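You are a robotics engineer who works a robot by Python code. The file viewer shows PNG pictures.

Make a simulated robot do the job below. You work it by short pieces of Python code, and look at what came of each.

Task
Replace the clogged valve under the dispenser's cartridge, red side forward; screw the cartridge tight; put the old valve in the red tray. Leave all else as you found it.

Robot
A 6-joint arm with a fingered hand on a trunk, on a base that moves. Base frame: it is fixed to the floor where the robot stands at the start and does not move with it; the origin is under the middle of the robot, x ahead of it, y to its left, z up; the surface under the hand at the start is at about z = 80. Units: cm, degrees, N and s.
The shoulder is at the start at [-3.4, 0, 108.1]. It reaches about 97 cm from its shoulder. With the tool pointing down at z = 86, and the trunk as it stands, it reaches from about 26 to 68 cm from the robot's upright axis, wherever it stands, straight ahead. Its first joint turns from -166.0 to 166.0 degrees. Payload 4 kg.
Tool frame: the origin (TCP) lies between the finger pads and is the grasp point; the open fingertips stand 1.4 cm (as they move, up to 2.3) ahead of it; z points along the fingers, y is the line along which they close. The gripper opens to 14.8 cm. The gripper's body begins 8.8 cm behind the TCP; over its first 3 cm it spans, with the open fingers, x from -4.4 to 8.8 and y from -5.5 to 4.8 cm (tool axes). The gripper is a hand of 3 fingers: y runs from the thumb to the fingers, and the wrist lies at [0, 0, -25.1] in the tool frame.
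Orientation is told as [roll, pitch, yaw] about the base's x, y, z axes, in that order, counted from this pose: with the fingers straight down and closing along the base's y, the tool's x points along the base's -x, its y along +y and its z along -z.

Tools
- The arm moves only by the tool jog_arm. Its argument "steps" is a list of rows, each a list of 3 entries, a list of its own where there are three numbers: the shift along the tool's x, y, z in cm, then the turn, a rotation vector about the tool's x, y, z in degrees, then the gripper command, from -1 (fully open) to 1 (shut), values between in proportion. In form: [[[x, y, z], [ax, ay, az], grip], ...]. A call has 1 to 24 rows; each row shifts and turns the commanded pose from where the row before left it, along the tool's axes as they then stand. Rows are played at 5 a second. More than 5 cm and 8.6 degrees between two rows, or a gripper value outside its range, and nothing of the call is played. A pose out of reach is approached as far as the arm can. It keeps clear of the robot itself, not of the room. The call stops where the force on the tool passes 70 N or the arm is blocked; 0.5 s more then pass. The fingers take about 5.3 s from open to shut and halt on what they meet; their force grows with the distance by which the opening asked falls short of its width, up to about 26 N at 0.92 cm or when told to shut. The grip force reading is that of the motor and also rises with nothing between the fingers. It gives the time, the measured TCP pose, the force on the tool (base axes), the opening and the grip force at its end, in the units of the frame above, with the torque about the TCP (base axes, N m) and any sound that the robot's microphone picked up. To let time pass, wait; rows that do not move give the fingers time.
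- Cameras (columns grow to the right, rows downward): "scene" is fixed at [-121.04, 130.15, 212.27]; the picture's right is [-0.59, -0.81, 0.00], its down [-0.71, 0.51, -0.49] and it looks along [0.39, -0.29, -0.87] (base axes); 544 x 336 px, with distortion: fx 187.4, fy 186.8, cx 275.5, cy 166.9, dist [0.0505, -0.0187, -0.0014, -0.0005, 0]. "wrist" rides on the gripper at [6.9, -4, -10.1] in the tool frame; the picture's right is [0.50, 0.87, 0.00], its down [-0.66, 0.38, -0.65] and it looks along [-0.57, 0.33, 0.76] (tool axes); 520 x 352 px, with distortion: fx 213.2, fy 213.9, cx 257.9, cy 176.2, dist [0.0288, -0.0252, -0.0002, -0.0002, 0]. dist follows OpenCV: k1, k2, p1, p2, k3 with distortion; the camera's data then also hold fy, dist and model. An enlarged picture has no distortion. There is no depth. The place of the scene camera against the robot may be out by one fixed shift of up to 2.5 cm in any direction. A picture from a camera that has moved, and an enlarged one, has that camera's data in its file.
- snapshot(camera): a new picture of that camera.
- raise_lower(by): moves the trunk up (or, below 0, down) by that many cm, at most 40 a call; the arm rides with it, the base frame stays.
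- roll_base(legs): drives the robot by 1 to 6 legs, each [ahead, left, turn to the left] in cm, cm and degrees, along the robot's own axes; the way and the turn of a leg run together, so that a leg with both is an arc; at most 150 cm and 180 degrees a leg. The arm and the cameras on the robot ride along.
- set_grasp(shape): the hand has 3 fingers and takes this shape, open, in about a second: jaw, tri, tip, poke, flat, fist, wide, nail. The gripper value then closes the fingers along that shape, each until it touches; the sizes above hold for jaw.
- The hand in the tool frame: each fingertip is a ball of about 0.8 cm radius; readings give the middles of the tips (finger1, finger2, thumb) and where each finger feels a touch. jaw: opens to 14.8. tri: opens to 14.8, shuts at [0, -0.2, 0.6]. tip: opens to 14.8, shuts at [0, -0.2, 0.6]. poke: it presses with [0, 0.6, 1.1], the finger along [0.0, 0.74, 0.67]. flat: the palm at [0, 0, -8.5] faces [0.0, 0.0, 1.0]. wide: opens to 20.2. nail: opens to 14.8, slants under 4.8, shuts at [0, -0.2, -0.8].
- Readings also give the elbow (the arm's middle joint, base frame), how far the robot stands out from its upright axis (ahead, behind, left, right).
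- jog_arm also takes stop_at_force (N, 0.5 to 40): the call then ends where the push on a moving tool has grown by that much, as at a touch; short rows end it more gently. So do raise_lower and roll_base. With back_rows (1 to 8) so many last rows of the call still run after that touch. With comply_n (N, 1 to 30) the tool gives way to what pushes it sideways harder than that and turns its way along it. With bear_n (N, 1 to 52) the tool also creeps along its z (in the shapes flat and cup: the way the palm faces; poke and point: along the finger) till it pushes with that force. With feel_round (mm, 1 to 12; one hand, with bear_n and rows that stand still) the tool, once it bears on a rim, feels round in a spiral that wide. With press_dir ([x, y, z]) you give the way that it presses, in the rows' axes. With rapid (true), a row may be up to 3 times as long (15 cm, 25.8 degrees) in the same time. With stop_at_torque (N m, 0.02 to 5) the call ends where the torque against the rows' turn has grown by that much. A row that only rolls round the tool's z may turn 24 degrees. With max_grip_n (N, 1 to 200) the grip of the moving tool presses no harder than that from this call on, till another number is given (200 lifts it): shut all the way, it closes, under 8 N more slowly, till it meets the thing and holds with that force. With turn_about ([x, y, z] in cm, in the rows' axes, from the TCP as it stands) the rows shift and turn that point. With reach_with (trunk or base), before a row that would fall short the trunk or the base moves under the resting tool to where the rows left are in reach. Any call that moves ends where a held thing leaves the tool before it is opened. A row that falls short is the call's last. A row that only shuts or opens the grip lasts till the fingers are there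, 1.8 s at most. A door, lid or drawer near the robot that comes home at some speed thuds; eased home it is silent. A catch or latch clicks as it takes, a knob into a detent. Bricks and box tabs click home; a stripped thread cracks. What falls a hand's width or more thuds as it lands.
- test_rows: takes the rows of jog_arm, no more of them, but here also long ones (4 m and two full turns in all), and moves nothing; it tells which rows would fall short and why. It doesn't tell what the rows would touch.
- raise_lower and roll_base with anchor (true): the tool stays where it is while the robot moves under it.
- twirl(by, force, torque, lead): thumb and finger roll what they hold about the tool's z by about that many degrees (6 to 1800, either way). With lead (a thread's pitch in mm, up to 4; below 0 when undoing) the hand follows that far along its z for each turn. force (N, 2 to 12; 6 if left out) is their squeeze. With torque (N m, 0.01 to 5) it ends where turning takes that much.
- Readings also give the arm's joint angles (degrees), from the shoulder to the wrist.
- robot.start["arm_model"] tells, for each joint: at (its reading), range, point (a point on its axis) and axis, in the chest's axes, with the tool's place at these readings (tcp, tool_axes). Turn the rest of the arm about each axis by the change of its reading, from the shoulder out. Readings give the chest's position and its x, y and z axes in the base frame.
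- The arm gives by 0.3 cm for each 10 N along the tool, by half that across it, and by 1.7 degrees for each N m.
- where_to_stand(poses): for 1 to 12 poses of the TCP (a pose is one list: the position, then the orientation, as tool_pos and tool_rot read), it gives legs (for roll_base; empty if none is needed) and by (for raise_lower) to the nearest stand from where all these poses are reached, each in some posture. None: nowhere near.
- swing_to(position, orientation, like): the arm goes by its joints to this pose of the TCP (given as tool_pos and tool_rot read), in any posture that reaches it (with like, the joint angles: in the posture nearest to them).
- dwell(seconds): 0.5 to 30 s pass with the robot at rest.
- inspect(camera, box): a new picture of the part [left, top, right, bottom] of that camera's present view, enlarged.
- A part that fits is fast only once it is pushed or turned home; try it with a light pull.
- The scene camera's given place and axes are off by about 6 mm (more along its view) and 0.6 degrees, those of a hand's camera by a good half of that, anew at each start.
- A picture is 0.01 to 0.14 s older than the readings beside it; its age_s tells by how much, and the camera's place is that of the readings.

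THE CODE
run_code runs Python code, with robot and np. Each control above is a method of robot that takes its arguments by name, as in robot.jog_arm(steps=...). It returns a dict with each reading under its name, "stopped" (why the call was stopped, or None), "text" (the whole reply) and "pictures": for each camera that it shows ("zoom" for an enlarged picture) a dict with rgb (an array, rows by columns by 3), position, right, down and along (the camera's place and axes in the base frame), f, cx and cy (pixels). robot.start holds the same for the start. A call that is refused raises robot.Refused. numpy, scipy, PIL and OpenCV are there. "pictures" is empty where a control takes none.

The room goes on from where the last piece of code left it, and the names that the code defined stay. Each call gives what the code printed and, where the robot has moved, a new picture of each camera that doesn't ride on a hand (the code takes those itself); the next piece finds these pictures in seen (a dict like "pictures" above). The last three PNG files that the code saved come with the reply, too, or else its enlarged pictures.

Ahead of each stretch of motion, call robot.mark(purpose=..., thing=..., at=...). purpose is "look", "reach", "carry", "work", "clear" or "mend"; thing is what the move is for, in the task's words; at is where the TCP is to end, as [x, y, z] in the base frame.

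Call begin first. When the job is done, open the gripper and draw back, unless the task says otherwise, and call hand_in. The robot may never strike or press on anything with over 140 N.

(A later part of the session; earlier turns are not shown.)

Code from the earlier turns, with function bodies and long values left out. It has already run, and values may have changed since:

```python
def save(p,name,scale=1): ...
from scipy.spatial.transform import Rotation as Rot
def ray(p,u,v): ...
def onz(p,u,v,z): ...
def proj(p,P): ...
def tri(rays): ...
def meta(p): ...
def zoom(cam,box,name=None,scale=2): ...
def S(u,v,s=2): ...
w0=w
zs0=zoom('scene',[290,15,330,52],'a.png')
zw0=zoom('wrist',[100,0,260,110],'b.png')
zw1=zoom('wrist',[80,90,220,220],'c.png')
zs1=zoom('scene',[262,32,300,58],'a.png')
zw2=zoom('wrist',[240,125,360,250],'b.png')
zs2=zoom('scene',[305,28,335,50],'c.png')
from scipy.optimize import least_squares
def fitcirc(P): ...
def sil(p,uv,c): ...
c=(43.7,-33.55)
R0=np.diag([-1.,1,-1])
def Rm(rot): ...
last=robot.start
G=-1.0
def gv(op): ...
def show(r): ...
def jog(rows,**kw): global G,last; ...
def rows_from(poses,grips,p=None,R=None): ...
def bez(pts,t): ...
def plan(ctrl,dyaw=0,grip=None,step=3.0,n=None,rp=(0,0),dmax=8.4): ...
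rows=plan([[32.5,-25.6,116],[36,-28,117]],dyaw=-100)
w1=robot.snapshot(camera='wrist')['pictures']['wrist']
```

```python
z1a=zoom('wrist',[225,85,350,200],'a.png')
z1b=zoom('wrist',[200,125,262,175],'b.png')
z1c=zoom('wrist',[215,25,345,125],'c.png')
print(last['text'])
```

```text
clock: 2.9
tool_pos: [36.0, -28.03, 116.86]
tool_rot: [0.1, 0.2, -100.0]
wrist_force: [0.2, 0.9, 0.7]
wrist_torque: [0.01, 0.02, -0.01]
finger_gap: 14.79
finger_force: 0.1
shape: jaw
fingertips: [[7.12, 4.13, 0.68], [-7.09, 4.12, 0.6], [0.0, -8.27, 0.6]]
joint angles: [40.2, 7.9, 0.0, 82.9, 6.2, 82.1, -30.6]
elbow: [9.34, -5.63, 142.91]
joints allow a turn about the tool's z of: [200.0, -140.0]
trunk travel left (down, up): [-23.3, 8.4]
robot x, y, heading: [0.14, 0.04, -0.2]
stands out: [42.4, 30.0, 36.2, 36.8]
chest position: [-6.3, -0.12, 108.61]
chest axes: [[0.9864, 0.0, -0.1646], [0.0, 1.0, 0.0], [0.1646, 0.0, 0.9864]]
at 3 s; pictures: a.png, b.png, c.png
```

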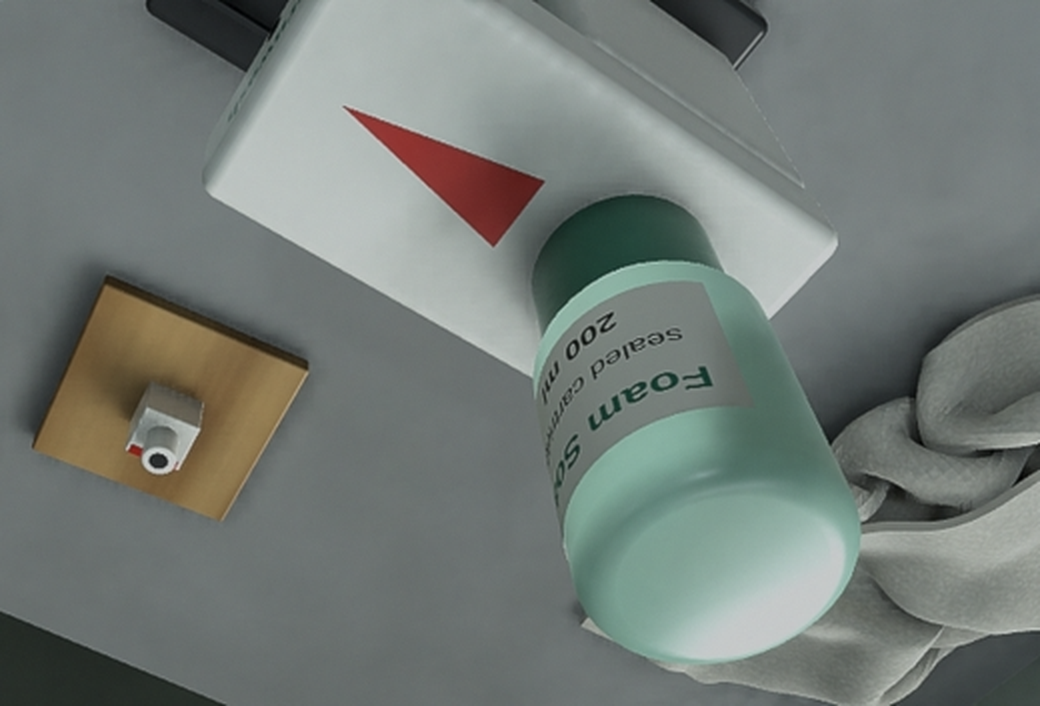

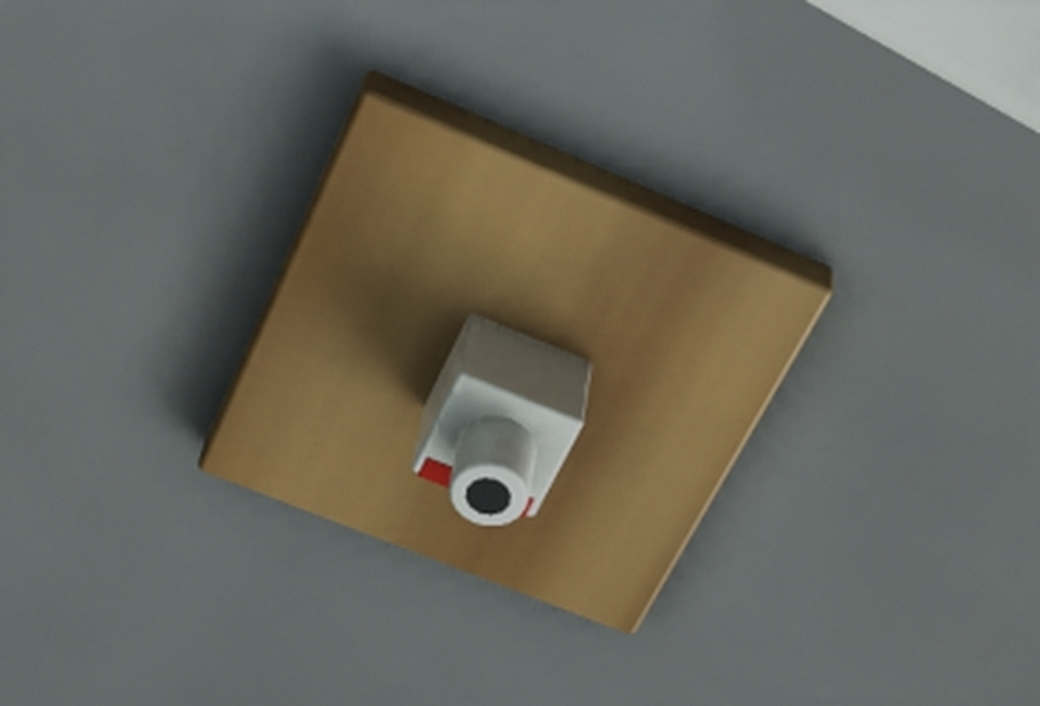

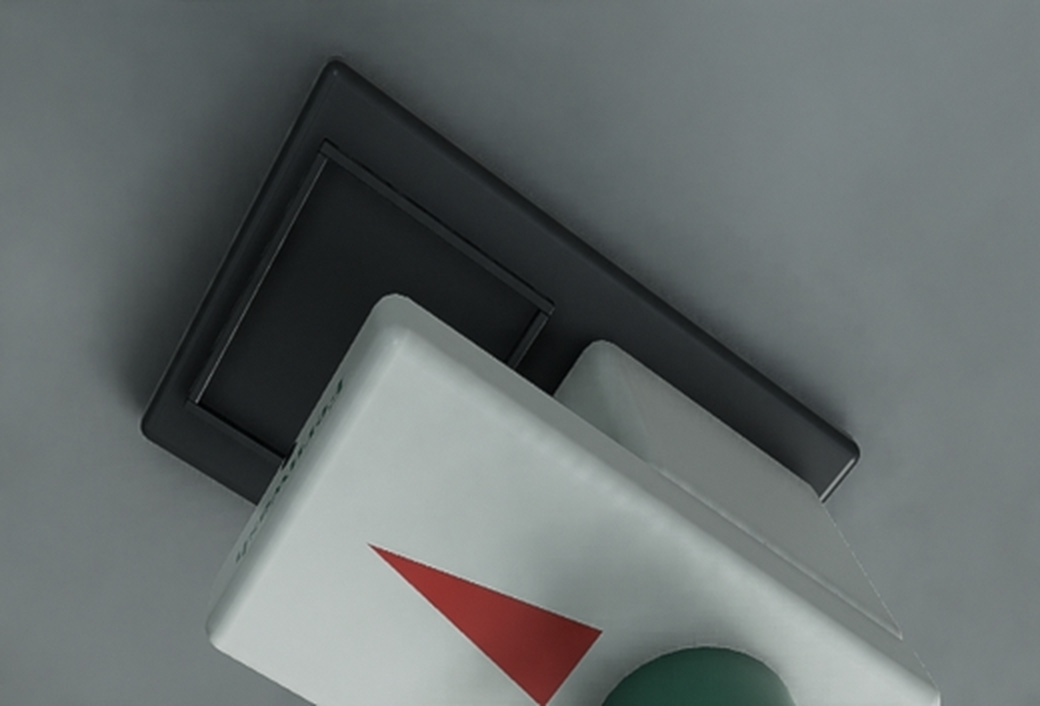

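```python
for a,b in [((343,106),(704,16)),((545,181),(633,211)),((494,247),(549,157))]:
    print(tri([ray(z1a,*S(*a)),ray(zw1,*S(*b))]))
print('drip',tri([ray(z1c,*S(322,147)),ray(zw0,*S(884,408))]),tri([ray(z1c,*S(187,405)),ray(zw0,*S(629,168))]))
print('pad corner',tri([ray(z1b,*S(831,290)),ray(w0,*S(197,65))]))
for zz in (80.8,81.5): print([onz(z1b,*S(*uv),zz) for uv in [(364,92),(831,290),(634,633),(199,466)]])
for zz in (84,85,86): print(onz(z1b,*S(488,495),zz))
for zz in (83,): print([onz(z1b,*S(*uv),zz) for uv in [(460,375),(583,422),(535,517),(413,472)]])
print(tri([ray(z1b,*S(488,495)),ray(zs2,*S(631,479))]))
for zz in (96,97,98): print(fitcirc([onz(z1a,*S(*uv),zz) for uv in [(533,270),(545,240),(572,214),(605,198),(640,194),(670,201),(695,219)]]))
```

```text
(array([ 37.89, -32.48,  94.64]), [0.17834028379926586, 0.1783402837992469])
(array([ 43.49, -32.54,  94.7 ]), [0.1604181514042213, 0.160418151404214])
(array([ 43.03, -34.69,  94.73]), [0.15251150458031812, 0.15251150458031956])
drip (array([ 34.92, -27.91,  81.83]), [0.24809584167133497, 0.24809584167134352]) (array([ 33.44, -35.55,  80.93]), [0.20281284802242572, 0.20281284802243138])
pad corner (array([ 42.58, -49.33,  79.51]), [0.18918230752667572, 0.18918230752666546])
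[array([ 33.63, -47.72,  80.8 ]), array([ 42.43, -48.74,  80.8 ]), array([ 41.4 , -57.56,  80.8 ]), array([ 32.56, -56.48,  80.8 ])]
[array([ 33.62, -47.31,  81.5 ]), array([ 42.3 , -48.31,  81.5 ]), array([ 41.28, -56.99,  81.5 ]), array([ 32.57, -55.93,  81.5 ])]
[ 37.53 -52.87  84.  ]
[ 37.43 -52.11  85.  ]
[ 37.34 -51.36  86.  ]
[array([ 36.49, -51.27,  83.  ]), array([ 38.79, -51.49,  83.  ]), array([ 38.55, -53.81,  83.  ]), array([ 36.23, -53.58,  83.  ])]
(array([ 36.94, -52.91,  85.57]), [1.093047401136086, 1.09304740113607])
(array([ 46.23, -33.94]), np.float64(2.3402450770829515))
(array([ 45.82, -33.5 ]), np.float64(2.2647045645879915))
(array([ 45.4 , -33.07]), np.float64(2.1891640520935325))
at 3 s; pictures: none, as the robot has not moved
```

```python
def snap(name=None):
    w=robot.snapshot(camera='wrist')['pictures']['wrist']
    if name: save(w,name,2)
    return w
def zoomat(P,half,name=None,w=None,scale=2):
    w=w or snap(); u,v=proj(w,P)[0]
    return zoom('wrist',[max(0,u-half*1.477),max(0,v-half),min(520,u+half*1.477),min(352,v+half)],name,scale)
poseof={'w0':(np.array(robot.start['tool_pos']),np.array(robot.start['tool_rot'])),'w1':(np.array(last['tool_pos']),np.array(last['tool_rot']))}
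show(jog(plan([[41.5,-31.3,116.2]],dyaw=-92)))
w2=snap('a.png'); z2a=zoomat([43,-33.5,97],50,'b.png',w2); z2b=zoomat([37.5,-52.5,83],25,'c.png',w2)
```

```text
{'clock': 5.6, 'tool_pos': [41.49, -31.2, 116.16], 'tool_rot': [-0.1, -0.1, 167.9], 'wrist_force': [-0.3, -0.1, -0.1], 'wrist_torque': [0.03, -0.01, -0.05], 'finger_gap': 14.79, 'finger_force': 0.0, 'joint angles': [38.9, 18.6, 0.0, 67.9, 5.9, 86.2, 63.3], 'stopped': None}
at 6 s; pictures: scene, a.png, b.png, c.png
```

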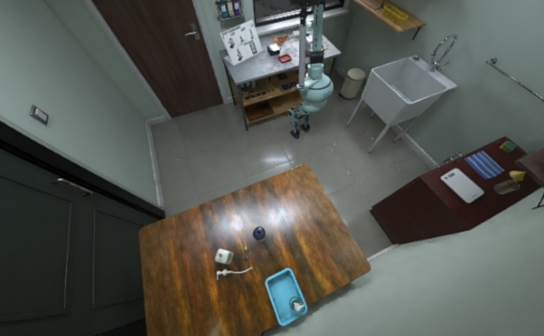

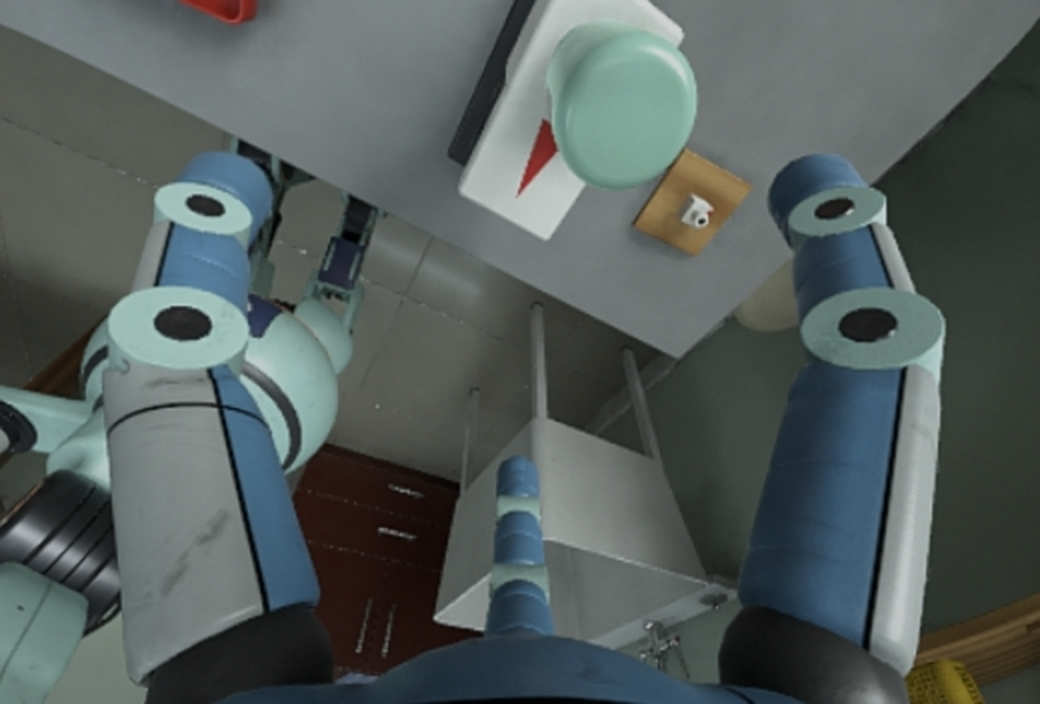

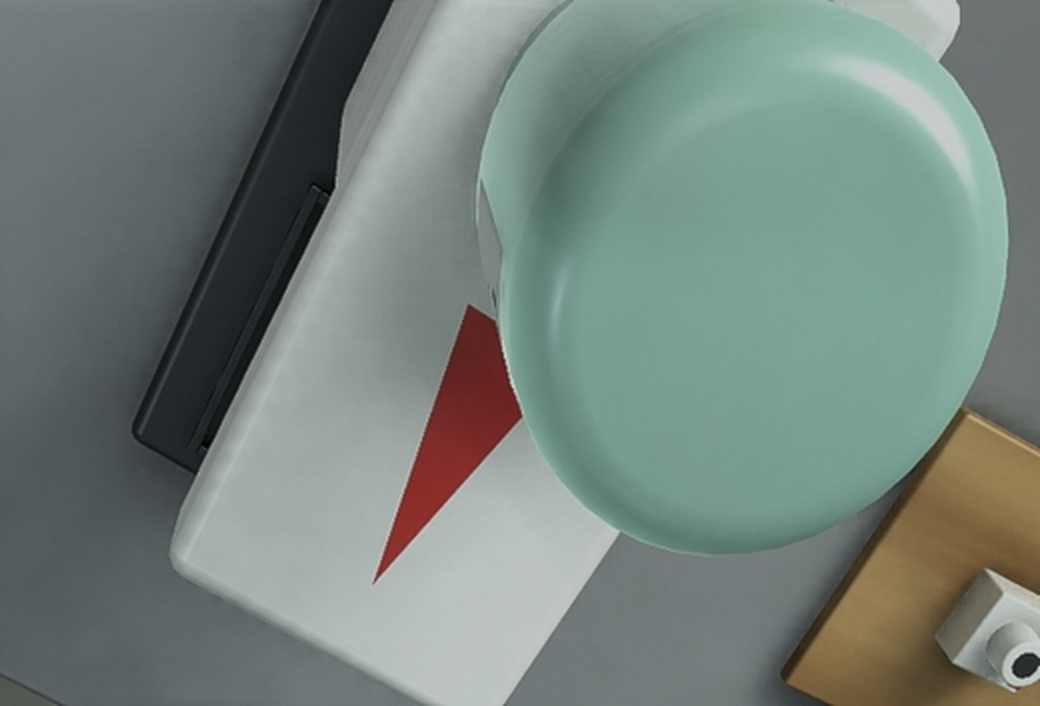

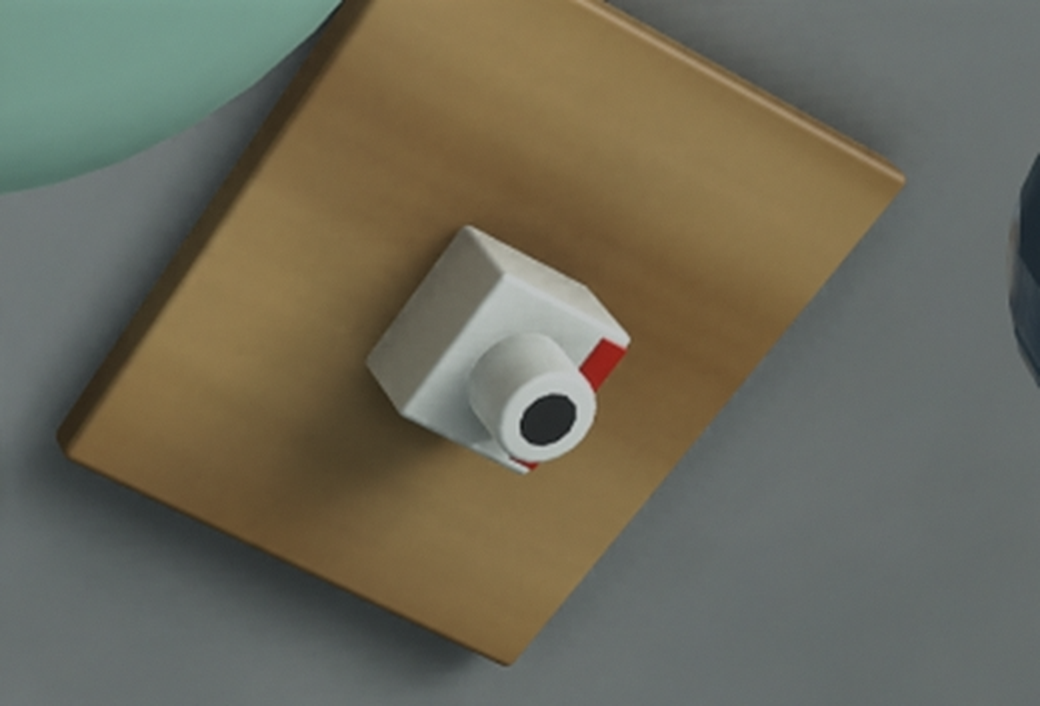

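```python
CAL=np.zeros(6)
def cor(p,cal=None):
    cal=CAL if cal is None else cal
    B=np.c_[p['right'],p['down'],p['along']]
    B2=B@Rot.from_rotvec(cal[3:],degrees=True).as_matrix()
    q=dict(p); q['position']=np.array(p['position'])+B@cal[:3]; q['right'],q['down'],q['along']=B2.T
    return q
obs={
'tip':[(zw1,(704,16)),(z1a,(343,106)),(z2a,(373,585))],
'aL':[(zw1,(633,211)),(z1a,(545,181)),(z2a,(469,304))],
'aR':[(zw1,(549,157)),(z1a,(494,247))],
'hole':[(z1b,(488,495)),(z2b,(548,419))],
'pA':[(z1b,(364,92)),(z2b,(69,457))],
'pB':[(z1b,(831,290)),(z2a,(969,410)),(w0,(197,65))],
'pC':[(z1b,(634,633)),(z2b,(907,181))],
'pD':[(z1b,(199,466)),(z2b,(510,666))],
'vA':[(z1b,(460,375)),(z2b,(403,414))],
'vB':[(z1b,(583,422)),(z2b,(505,271))],
'vC':[(z1b,(535,517)),(z2b,(631,340))],
'vD':[(z1b,(413,472)),(z2b,(527,474))],
'd1':[(z1c,(322,147)),(zw0,(884,408)),(z2a,(189,446))],
'd2':[(z1c,(554,311)),(z2a,(312,185))],
}
def bundle(obs):
    names=list(obs)
    x0=np.r_[CAL,np.concatenate([tri([ray(cor(p),*S(*uv)) for p,uv in obs[n]])[0] for n in names])]
    def res(x):
        r=list(x[:3]/0.25)+list(x[3:6]/0.3)
        for i,n in enumerate(names):
            P=x[6+3*i:9+3*i]
            for p,uv in obs[n]:
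                r+=list((proj(cor(p,x[:6]),P)[0]-np.array(S(*uv)))/np.hypot(0.7,p['f']*0.0008))
        return np.array(r)
    s=least_squares(res,x0); sd=np.sqrt(np.diag(np.linalg.inv(s.jac.T@s.jac)))
    print('cal',s.x[:6],'sd',sd[:6],'rms',np.sqrt(np.mean(s.fun**2)))
    out={n:s.x[6+3*i:9+3*i] for i,n in enumerate(names)}
    for i,n in enumerate(names): print(n,out[n],sd[6+3*i:9+3*i])
    return s.x[:6],out
CAL,PT=bundle(obs)
def sil(p,uv,c):
    o,d=ray(cor(p),*S(*uv)); n=np.array([-d[1],d[0]]);n/=np.linalg.norm(n); t=((np.array(c)-o[:2])@d[:2])/(d[:2]@d[:2])
    return float((np.array(c)-o[:2])@n), float(o[2]+t*d[2])
E=[(zw1,(580,440)),(zw1,(500,585)),(zw1,(448,680)),(z1a,(536,400)),(z1a,(556,510)),(z1a,(772,325)),(z1a,(830,445))]
s=least_squares(lambda x:[abs(sil(p,uv,x[:2])[0])-x[2] for p,uv in E],[46.6,-34.3,2.8]); print(s.x,s.fun)
for zz in (106,107,107.5,108,109):
    print(zz,fitcirc([onz(cor(z2a),*S(*uv),zz) for uv in [(510,380),(560,485),(620,533),(720,555),(830,526),(920,462),(975,385),(1008,235),(985,125),(940,62)]]),
      fitcirc([onz(cor(z1a),*S(*uv),zz) for uv in [(574,585),(600,628),(650,657),(710,662),(780,644),(830,605),(858,555),(855,500)]]))
for p,L in [(z1a,[(533,270),(545,240),(572,214),(605,198),(640,194),(670,201),(695,219)]),(zw1,[(450,206),(473,194),(505,190),(540,198),(575,216),(603,243),(622,275),(626,303)])]:
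    print(fitcirc([onz(cor(p),*S(*uv),PT['aL'][2]) for uv in L]))
```

```text
cal [-0.33  0.08  0.07  0.29  0.62 -0.81] sd [0.07 0.18 0.2  0.14 0.15 0.17] rms 0.7862342951711971
tip [ 37.65 -32.35  95.35] [0.03 0.03 0.28]
aL [ 43.15 -32.33  95.3 ] [0.04 0.04 0.28]
aR [ 42.84 -34.49  95.15] [0.1  0.07 0.33]
hole [ 37.62 -52.28  84.57] [0.09 0.12 0.35]
pA [ 33.7  -47.51  81.04] [0.08 0.11 0.37]
pB [ 42.51 -48.61  80.59] [0.08 0.12 0.37]
pC [ 41.56 -57.14  81.03] [0.1  0.17 0.39]
pD [ 32.79 -56.27  80.95] [0.11 0.15 0.38]
vA [ 36.61 -51.    83.17] [0.09 0.12 0.35]
vB [ 38.92 -51.26  83.03] [0.09 0.12 0.36]
vC [ 38.69 -53.48  83.21] [0.09 0.13 0.36]
vD [ 36.39 -53.31  83.15] [0.1  0.13 0.36]
d1 [ 34.81 -27.95  81.96] [0.03 0.03 0.34]
d2 [ 41.99 -29.27  82.42] [0.04 0.04 0.35]
[ 46.41 -34.07   2.88] [ 0.01 -0.   -0.01 -0.03  0.03  0.   -0.  ]
106 (array([ 46.15, -34.3 ]), np.float64(2.9926288164515107)) (array([ 47.03, -34.68]), np.float64(2.9536189662363674))
107 (array([ 46.29, -34.02]), np.float64(2.8454345327407453)) (array([ 46.36, -34.02]), np.float64(2.812842446935914))
107.5 (array([ 46.35, -33.87]), np.float64(2.7718373908849956)) (array([ 46.03, -33.69]), np.float64(2.7424541872854937))
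108 (array([ 46.42, -33.73]), np.float64(2.698240249029775)) (array([ 45.7 , -33.35]), np.float64(2.672065927634307))
109 (array([ 46.55, -33.45]), np.float64(2.551045965317541)) (array([ 45.04, -32.69]), np.float64(2.5312894083341844))
(array([ 46.36, -34.04]), np.float64(2.3891760441277534))
(array([ 46.29, -34.07]), np.float64(2.3696431305762133))
at 6 s; pictures: none, as the robot has not moved
```

```python
AX=np.array([46.35,-34.05])
show(jog(plan([[*AX,116],[*AX,114],[*AX,104]],dyaw=-101,grip=gv(8.5))))
print(last['fingertips'])
w3=snap('a.png'); z3a=zoomat([41,-33,95.3],45,'b.png',w3)
zs=zoom('scene',[285,5,335,50],'c.png')
```

```text
{'clock': 8.5, 'tool_pos': [46.31, -34.07, 104.09], 'tool_rot': [0.0, 0.0, 66.9], 'wrist_force': [-0.7, -0.6, -0.6], 'wrist_torque': [-0.01, 0.02, -0.05], 'finger_gap': 8.41, 'finger_force': 0.0, 'joint angles': [36.8, 30.2, 0.0, 68.4, 5.9, 73.8, 165.1], 'stopped': None}
[[4.27, 2.52, 0.61], [-4.36, 2.44, 0.58], [0.05, -5.0, 0.59]]
at 9 s; pictures: scene, a.png, b.png, c.png
```

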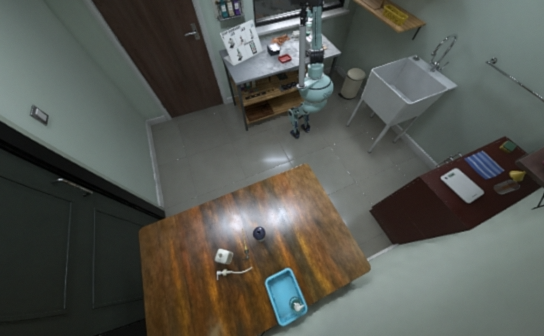

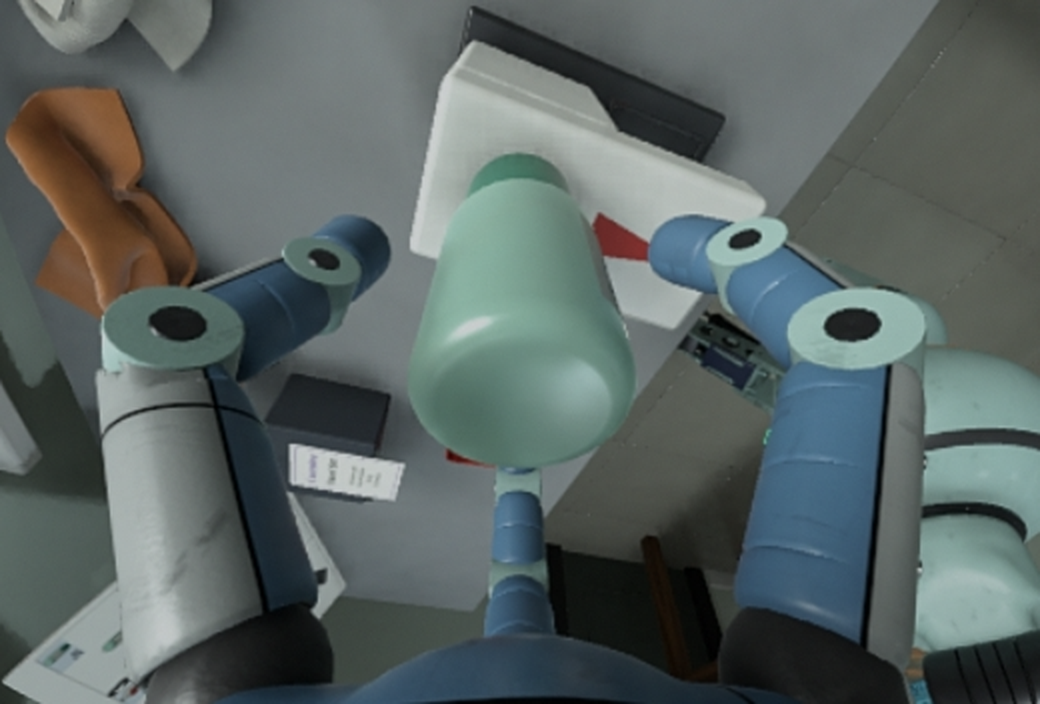

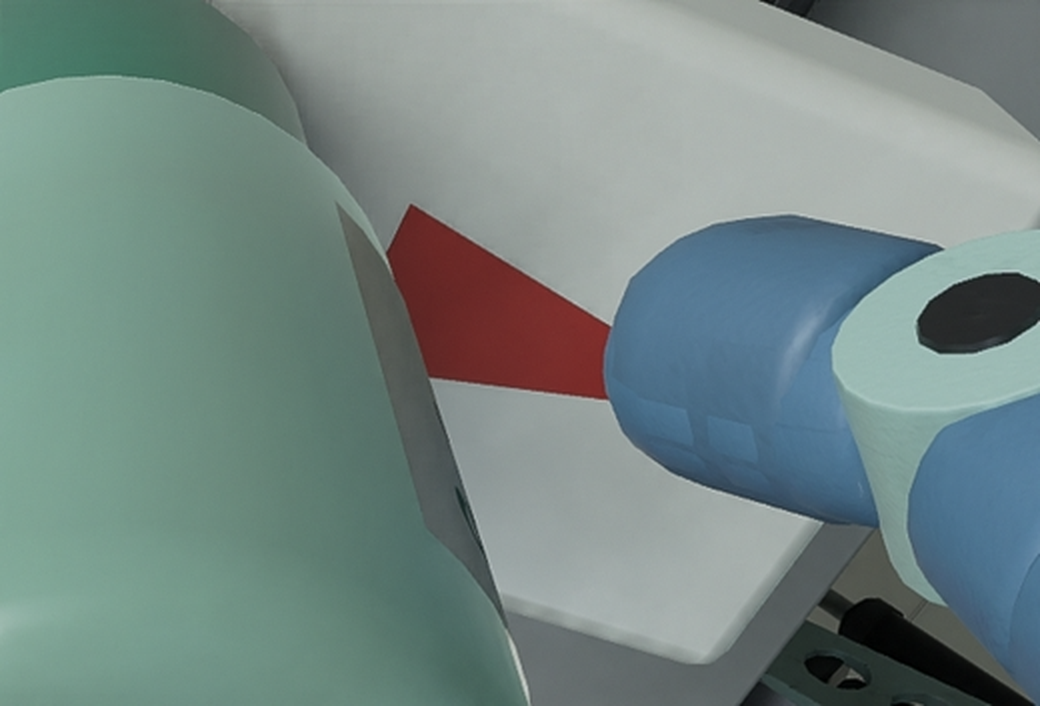

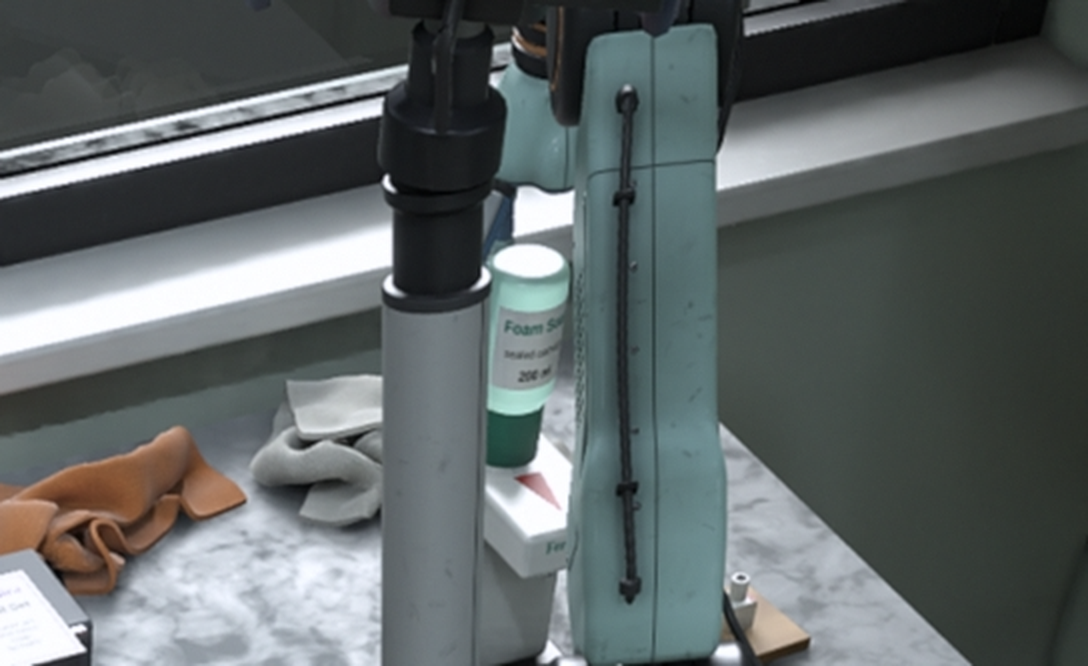

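```python
z3b=zoom('wrist',[180,60,340,240],'a.png'); z3c=zoom('wrist',[215,60,305,125],'b.png')
robot.mark(purpose='reach',thing='cartridge',at=[46.35,-34.05,104])
Z=[0,0,0]
r=jog([[Z,Z,1.0],[Z,Z,1.0],[Z,Z,1.0]]); print(r['text'])
w4=snap('c.png')
```

```text
clock: 10.9
tool_pos: [46.33, -34.07, 104.07]
tool_rot: [-0.1, 0.1, 67.1]
wrist_force: [0.1, 0.5, 0.9]
mean force: [0.33, 0.11, -0.01]
wrist_torque: [-0.06, -0.04, 0.01]
finger_gap: 5.31
finger_force: 25.8
shape: jaw
fingertips: [[2.94, 1.82, 0.47], [-2.77, 1.47, 0.47], [0.02, -3.32, 0.55]]
touch: [[2.63, 1.4, 0.47], [-2.31, 1.28, 0.54], [-0.04, -2.91, 0.51]]
joint angles: [36.7, 30.2, 0.0, 68.6, 5.8, 73.6, 164.9]
elbow: [19.02, -13.26, 135.13]
joints allow a turn about the tool's z of: [0.0, -330.0]
trunk travel left (down, up): [-23.3, 8.4]
robot x, y, heading: [0.14, 0.04, -0.2]
stands out: [53.5, 30.0, 36.2, 44.8]
chest position: [-6.29, -0.13, 108.61]
chest axes: [[0.9863, 0.0, -0.1647], [0.0, 1.0, 0.0001], [0.1647, -0.0001, 0.9863]]
at 11 s; pictures: scene, a.png, b.png, c.png
```

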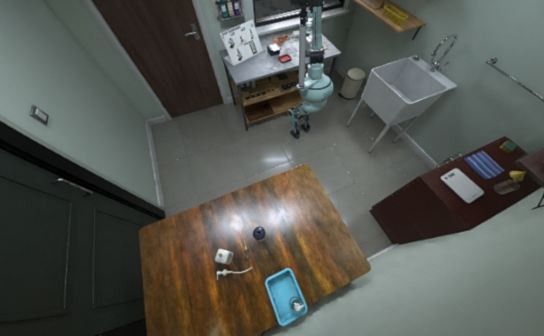

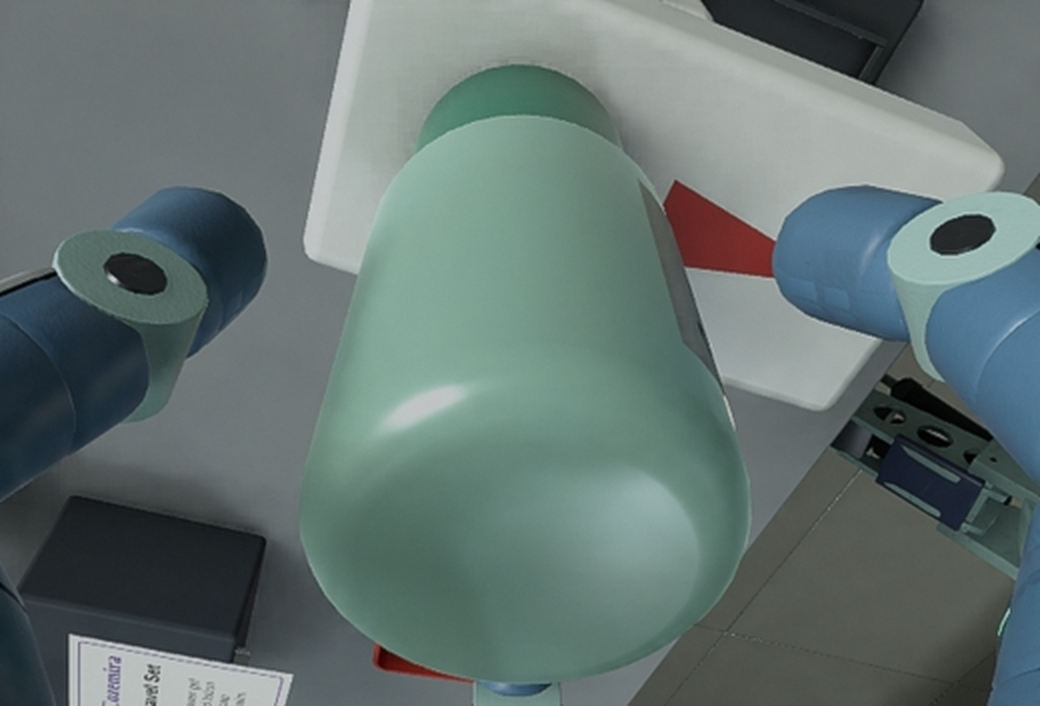

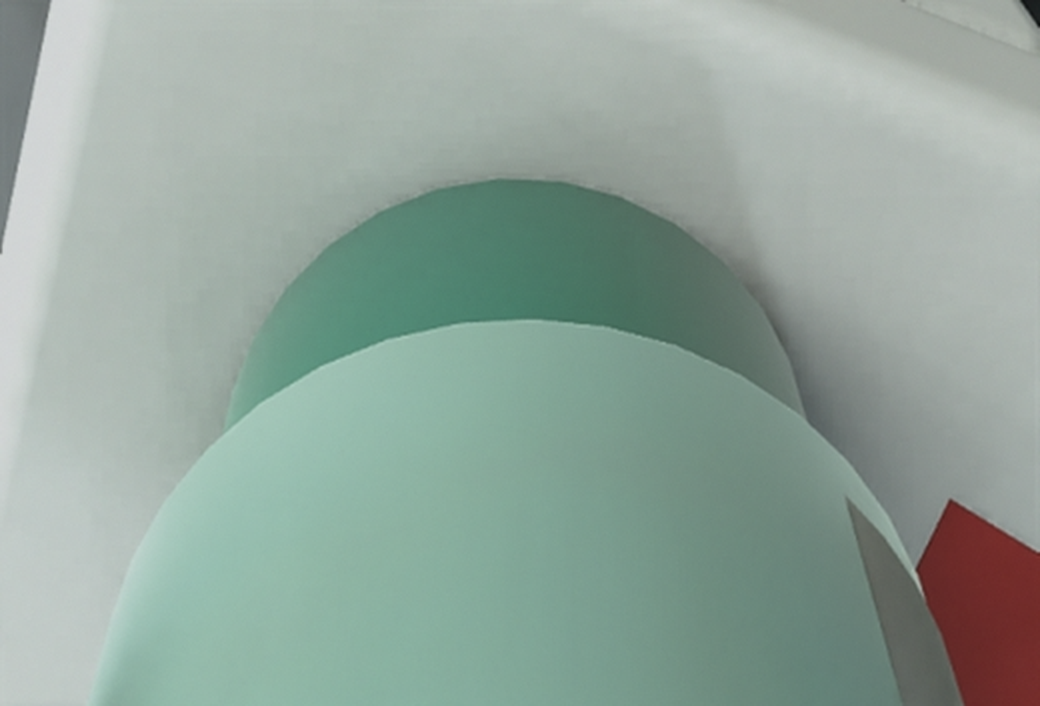

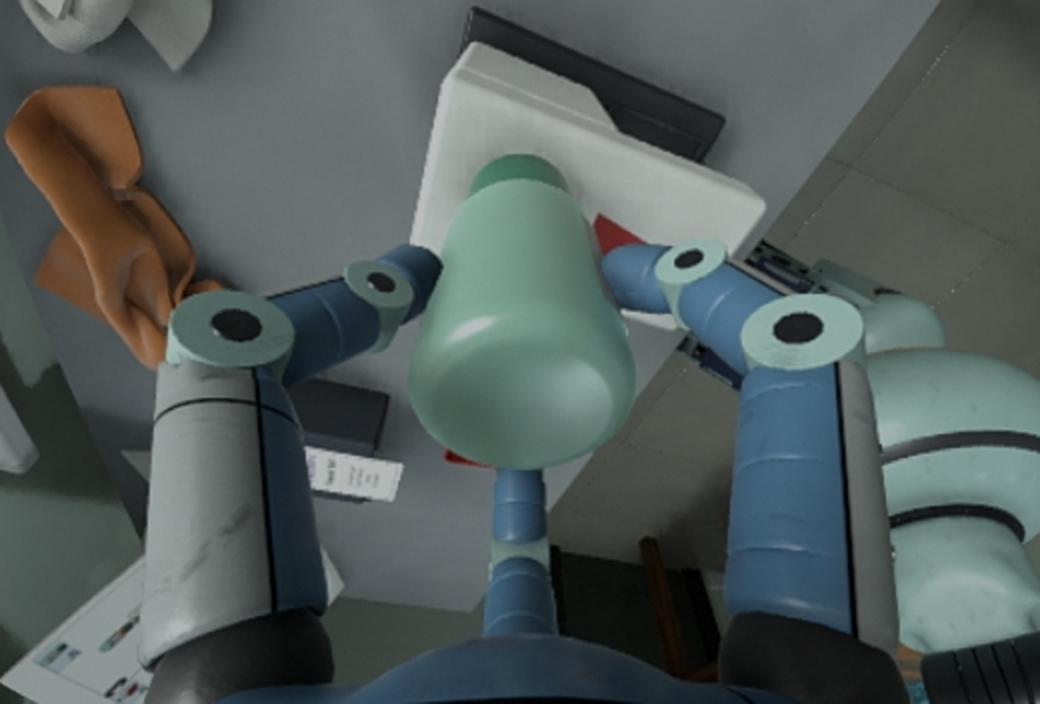

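```python
print(fitcirc(last['fingertips']))
robot.mark(purpose='work',thing='cartridge',at=[46.35,-34.05,104.4])
r=jog([[Z,[0,0,-a],1.0] for a in (3,3,4,5,7,8)],stop_at_torque=1.6,turn_about=[0.15,0,0]); print(r['text'])
w5=snap('a.png'); z5b=zoom('wrist',[180,60,340,240],'b.png')
print(proj(cor(z5b),[PT['aR'],PT['tip']])*2)
```

```text
(array([ 0.19, -0.02]), np.float64(3.3088800977306554))
clock: 12.7
tool_pos: [46.23, -34.15, 104.14]
tool_rot: [-0.2, 0.2, 97.2]
wrist_force: [-0.4, 0.7, -0.9]
wrist_torque: [-0.01, 0.01, -0.04]
finger_gap: 5.29
finger_force: 26.3
shape: jaw
fingertips: [[2.95, 1.84, 0.5], [-2.77, 1.47, 0.47], [0.02, -3.32, 0.55]]
touch: [[2.53, 1.44, 0.53], [-2.38, 1.37, 0.47], [0.05, -2.84, 0.54]]
joint angles: [36.9, 30.0, 0.0, 69.0, 5.9, 73.3, 134.6]
elbow: [19.1, -13.28, 135.29]
joints allow a turn about the tool's z of: [30.0, -300.0]
trunk travel left (down, up): [-23.3, 8.4]
robot x, y, heading: [0.14, 0.04, -0.2]
stands out: [53.6, 30.0, 36.2, 43.0]
chest position: [-6.31, -0.12, 108.61]
chest axes: [[0.9864, 0.0, -0.1645], [0.0, 1.0, 0.0], [0.1645, 0.0, 0.9864]]
[[637.01 259.2 ]
 [718.45 420.54]]
at 13 s; pictures: scene, a.png, b.png
```

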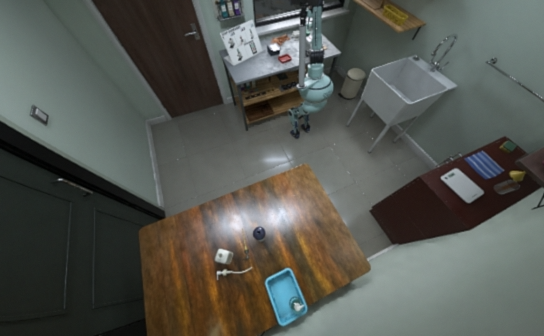

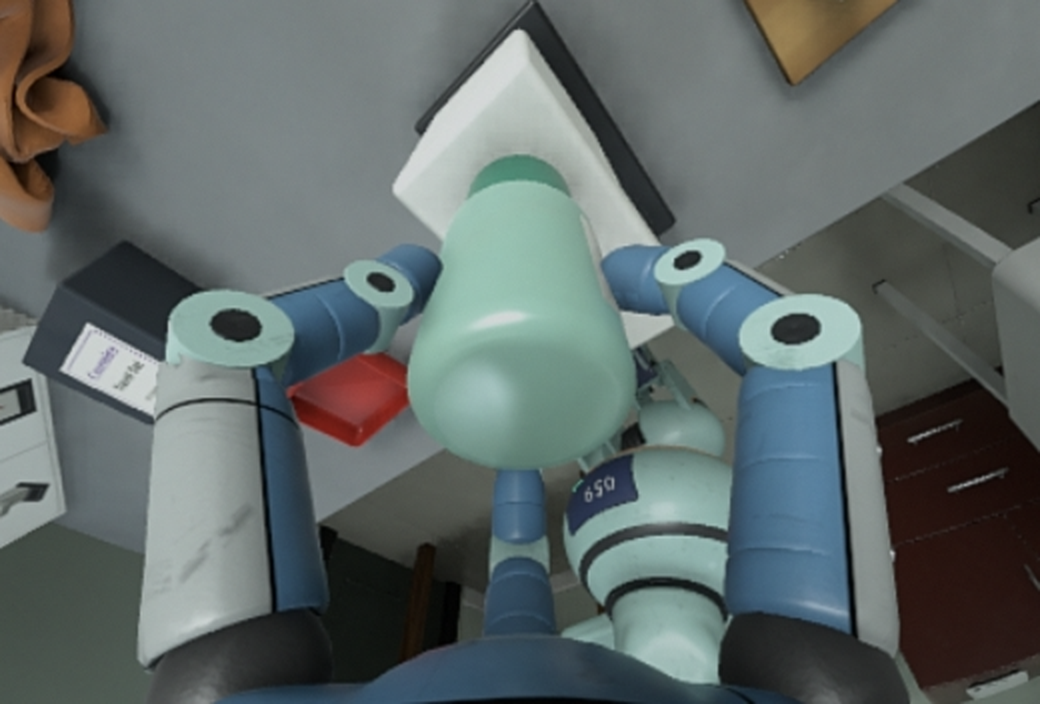

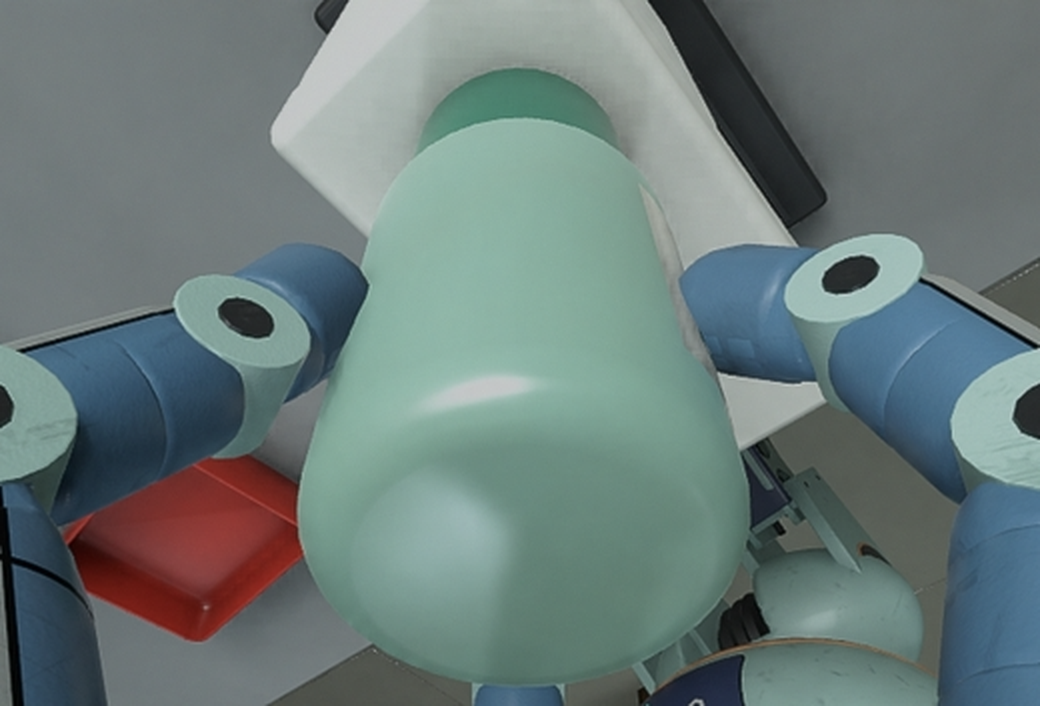

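```python
def screw(deg,pitch=0.35,per=15,**kw):
    n=int(np.ceil(abs(deg)/per)); a=deg/n
    return jog([[[0,0,pitch*a/360],[0,0,a],G]]*n,rapid=abs(a)>8.5,**kw)
r=screw(-150,turn_about=[0.15,0,0]); show(r)
z6b=zoom('wrist',[180,60,340,240],'a.png'); w6=snap()
if abs(r['wrist_force'][2])<8 and not r['stopped']:
    r=screw(-150,turn_about=[0.15,0,0]); print(r['text'])
    z7b=zoom('wrist',[180,60,340,240],'b.png'); w7=snap()
zs=zoom('scene',[292,18,322,42],'c.png')
```

```text
{'clock': 15.0, 'tool_pos': [46.26, -34.44, 104.23], 'tool_rot': [0.0, -0.2, -112.7], 'wrist_force': [3.6, -3.3, 1.1], 'wrist_torque': [0.08, -0.08, -0.04], 'finger_gap': 5.24, 'finger_force': 25.9, 'joint angles': [37.1, 30.3, 0.0, 68.0, 5.8, 74.0, -15.6], 'stopped': None}
clock: 17.4
tool_pos: [46.46, -34.16, 104.34]
tool_rot: [0.0, 0.4, 37.2]
wrist_force: [-1.8, 0.0, 1.0]
wrist_torque: [0.0, -0.02, -0.01]
finger_gap: 5.22
finger_force: 26.1
shape: jaw
fingertips: [[2.85, 1.72, 0.51], [-2.59, 1.93, 0.49], [0.0, -3.39, 0.51]]
touch: [[2.5, 1.39, 0.55], [-2.26, 1.57, 0.5], [-0.03, -2.85, 0.53]]
joint angles: [36.8, 30.4, 0.0, 67.7, 5.6, 74.5, -165.1]
elbow: [19.2, -13.18, 134.81]
joints allow a turn about the tool's z of: [330.0, 0.0]
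trunk travel left (down, up): [-23.3, 8.4]
robot x, y, heading: [0.14, 0.04, -0.2]
stands out: [51.9, 30.0, 36.2, 44.3]
chest position: [-6.32, -0.11, 108.61]
chest axes: [[0.9864, -0.0001, -0.1644], [0.0, 1.0, -0.0001], [0.1644, 0.0, 0.9864]]
at 17 s; pictures: scene, a.png, b.png, c.png
```

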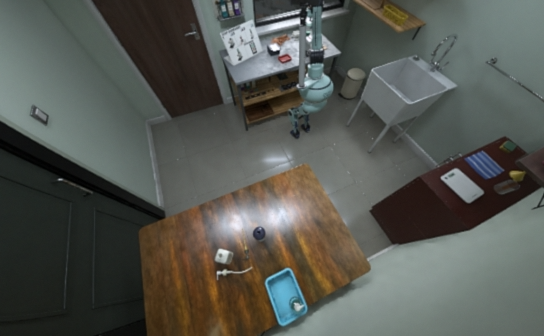

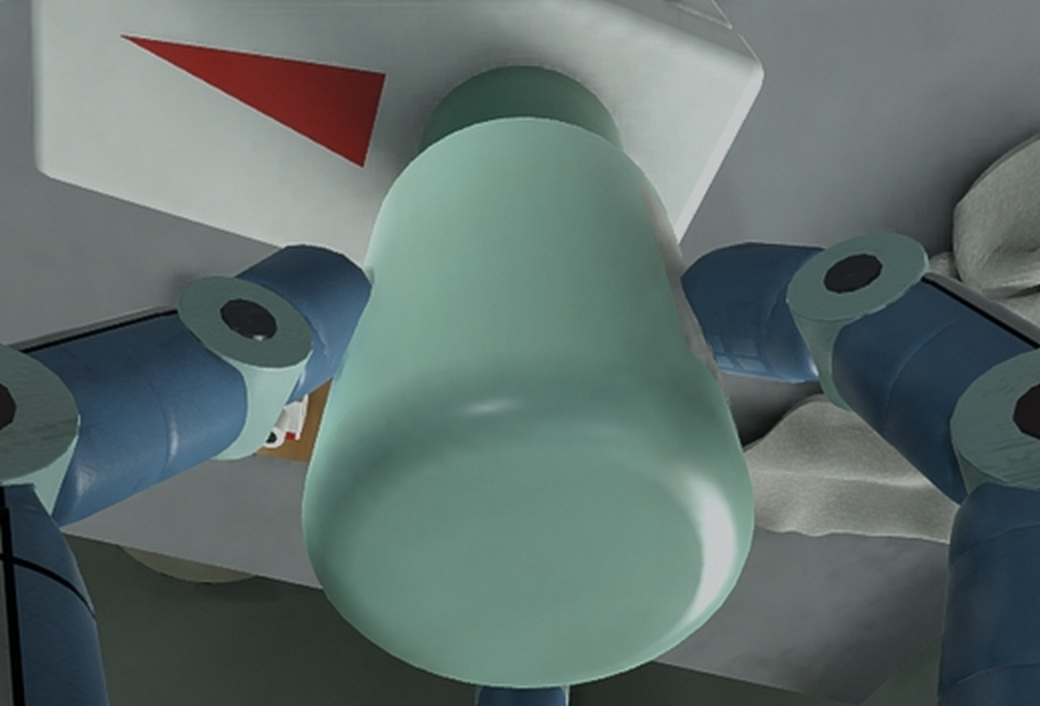

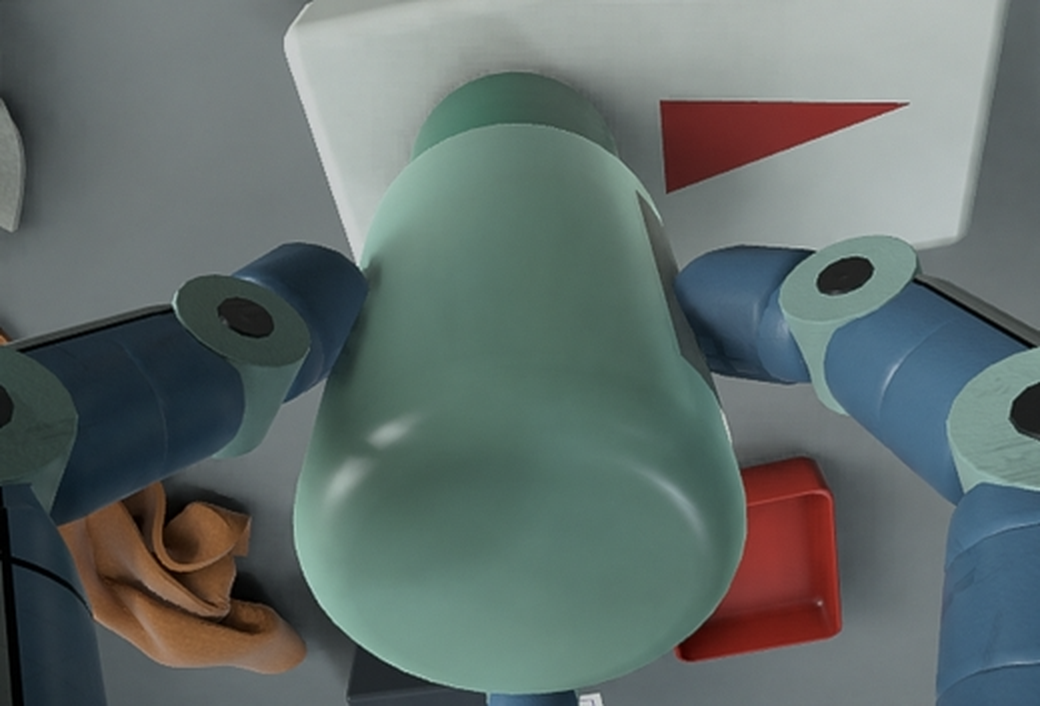

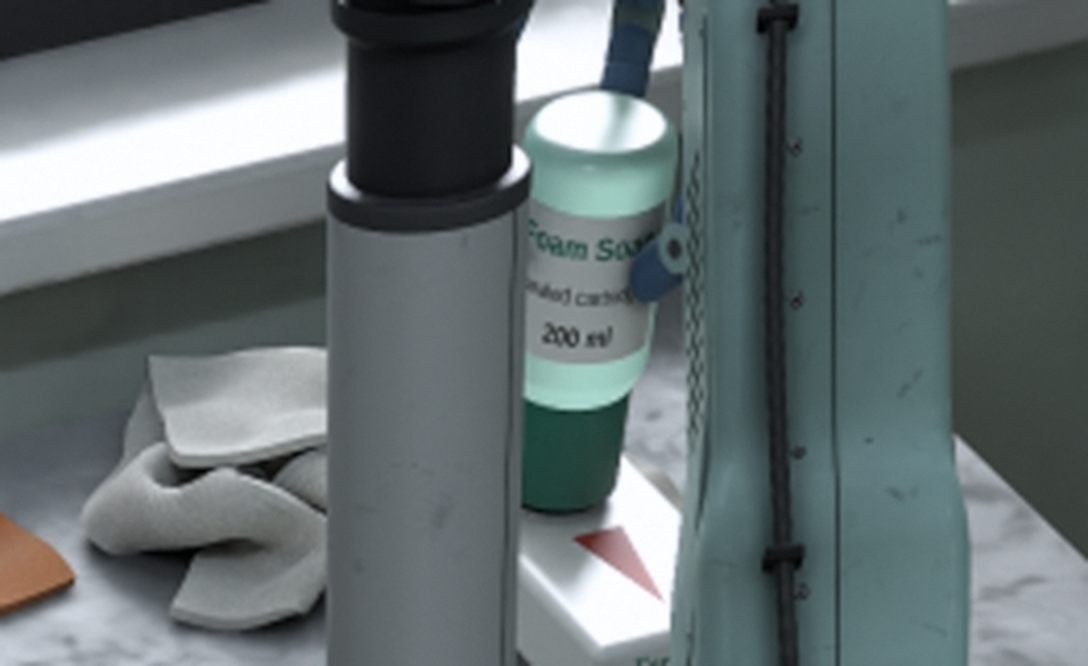

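```python
robot.mark(purpose='work',thing='cartridge',at=[46.4,-34.1,105.1])
r=jog([[[0,0,-0.15],Z,1.0]]*5,stop_at_force=6); print(r['text'])
z8b=zoom('wrist',[180,60,340,240],'b.png')
```

```text
clock: 18.5
tool_pos: [46.41, -34.16, 104.36]
tool_rot: [0.0, 0.2, 37.1]
wrist_force: [-1.6, 1.1, -0.9]
wrist_torque: [-0.03, -0.02, 0.07]
finger_gap: 5.2
finger_force: 26.4
shape: jaw
fingertips: [[2.82, 1.65, 0.41], [-2.57, 1.79, 0.55], [0.0, -3.39, 0.51]]
touch: [[2.44, 1.43, 0.54], [-2.36, 1.5, 0.51], [0.0, -3.02, 0.48]]
joint angles: [36.8, 30.3, 0.0, 67.9, 5.7, 74.4, -165.1]
elbow: [19.06, -13.1, 134.87]
joints allow a turn about the tool's z of: [330.0, 0.0]
trunk travel left (down, up): [-23.3, 8.4]
robot x, y, heading: [0.14, 0.04, -0.2]
stands out: [51.8, 30.0, 36.2, 44.3]
chest position: [-6.32, -0.12, 108.61]
chest axes: [[0.9864, 0.0, -0.1644], [0.0, 1.0, 0.0], [0.1644, 0.0, 0.9864]]
stopped in row 3: the force on the tool changed by as much as was asked; the commanded pose now lies on the row's line, as far along as the tool got
at 19 s; pictures: scene, b.png
```

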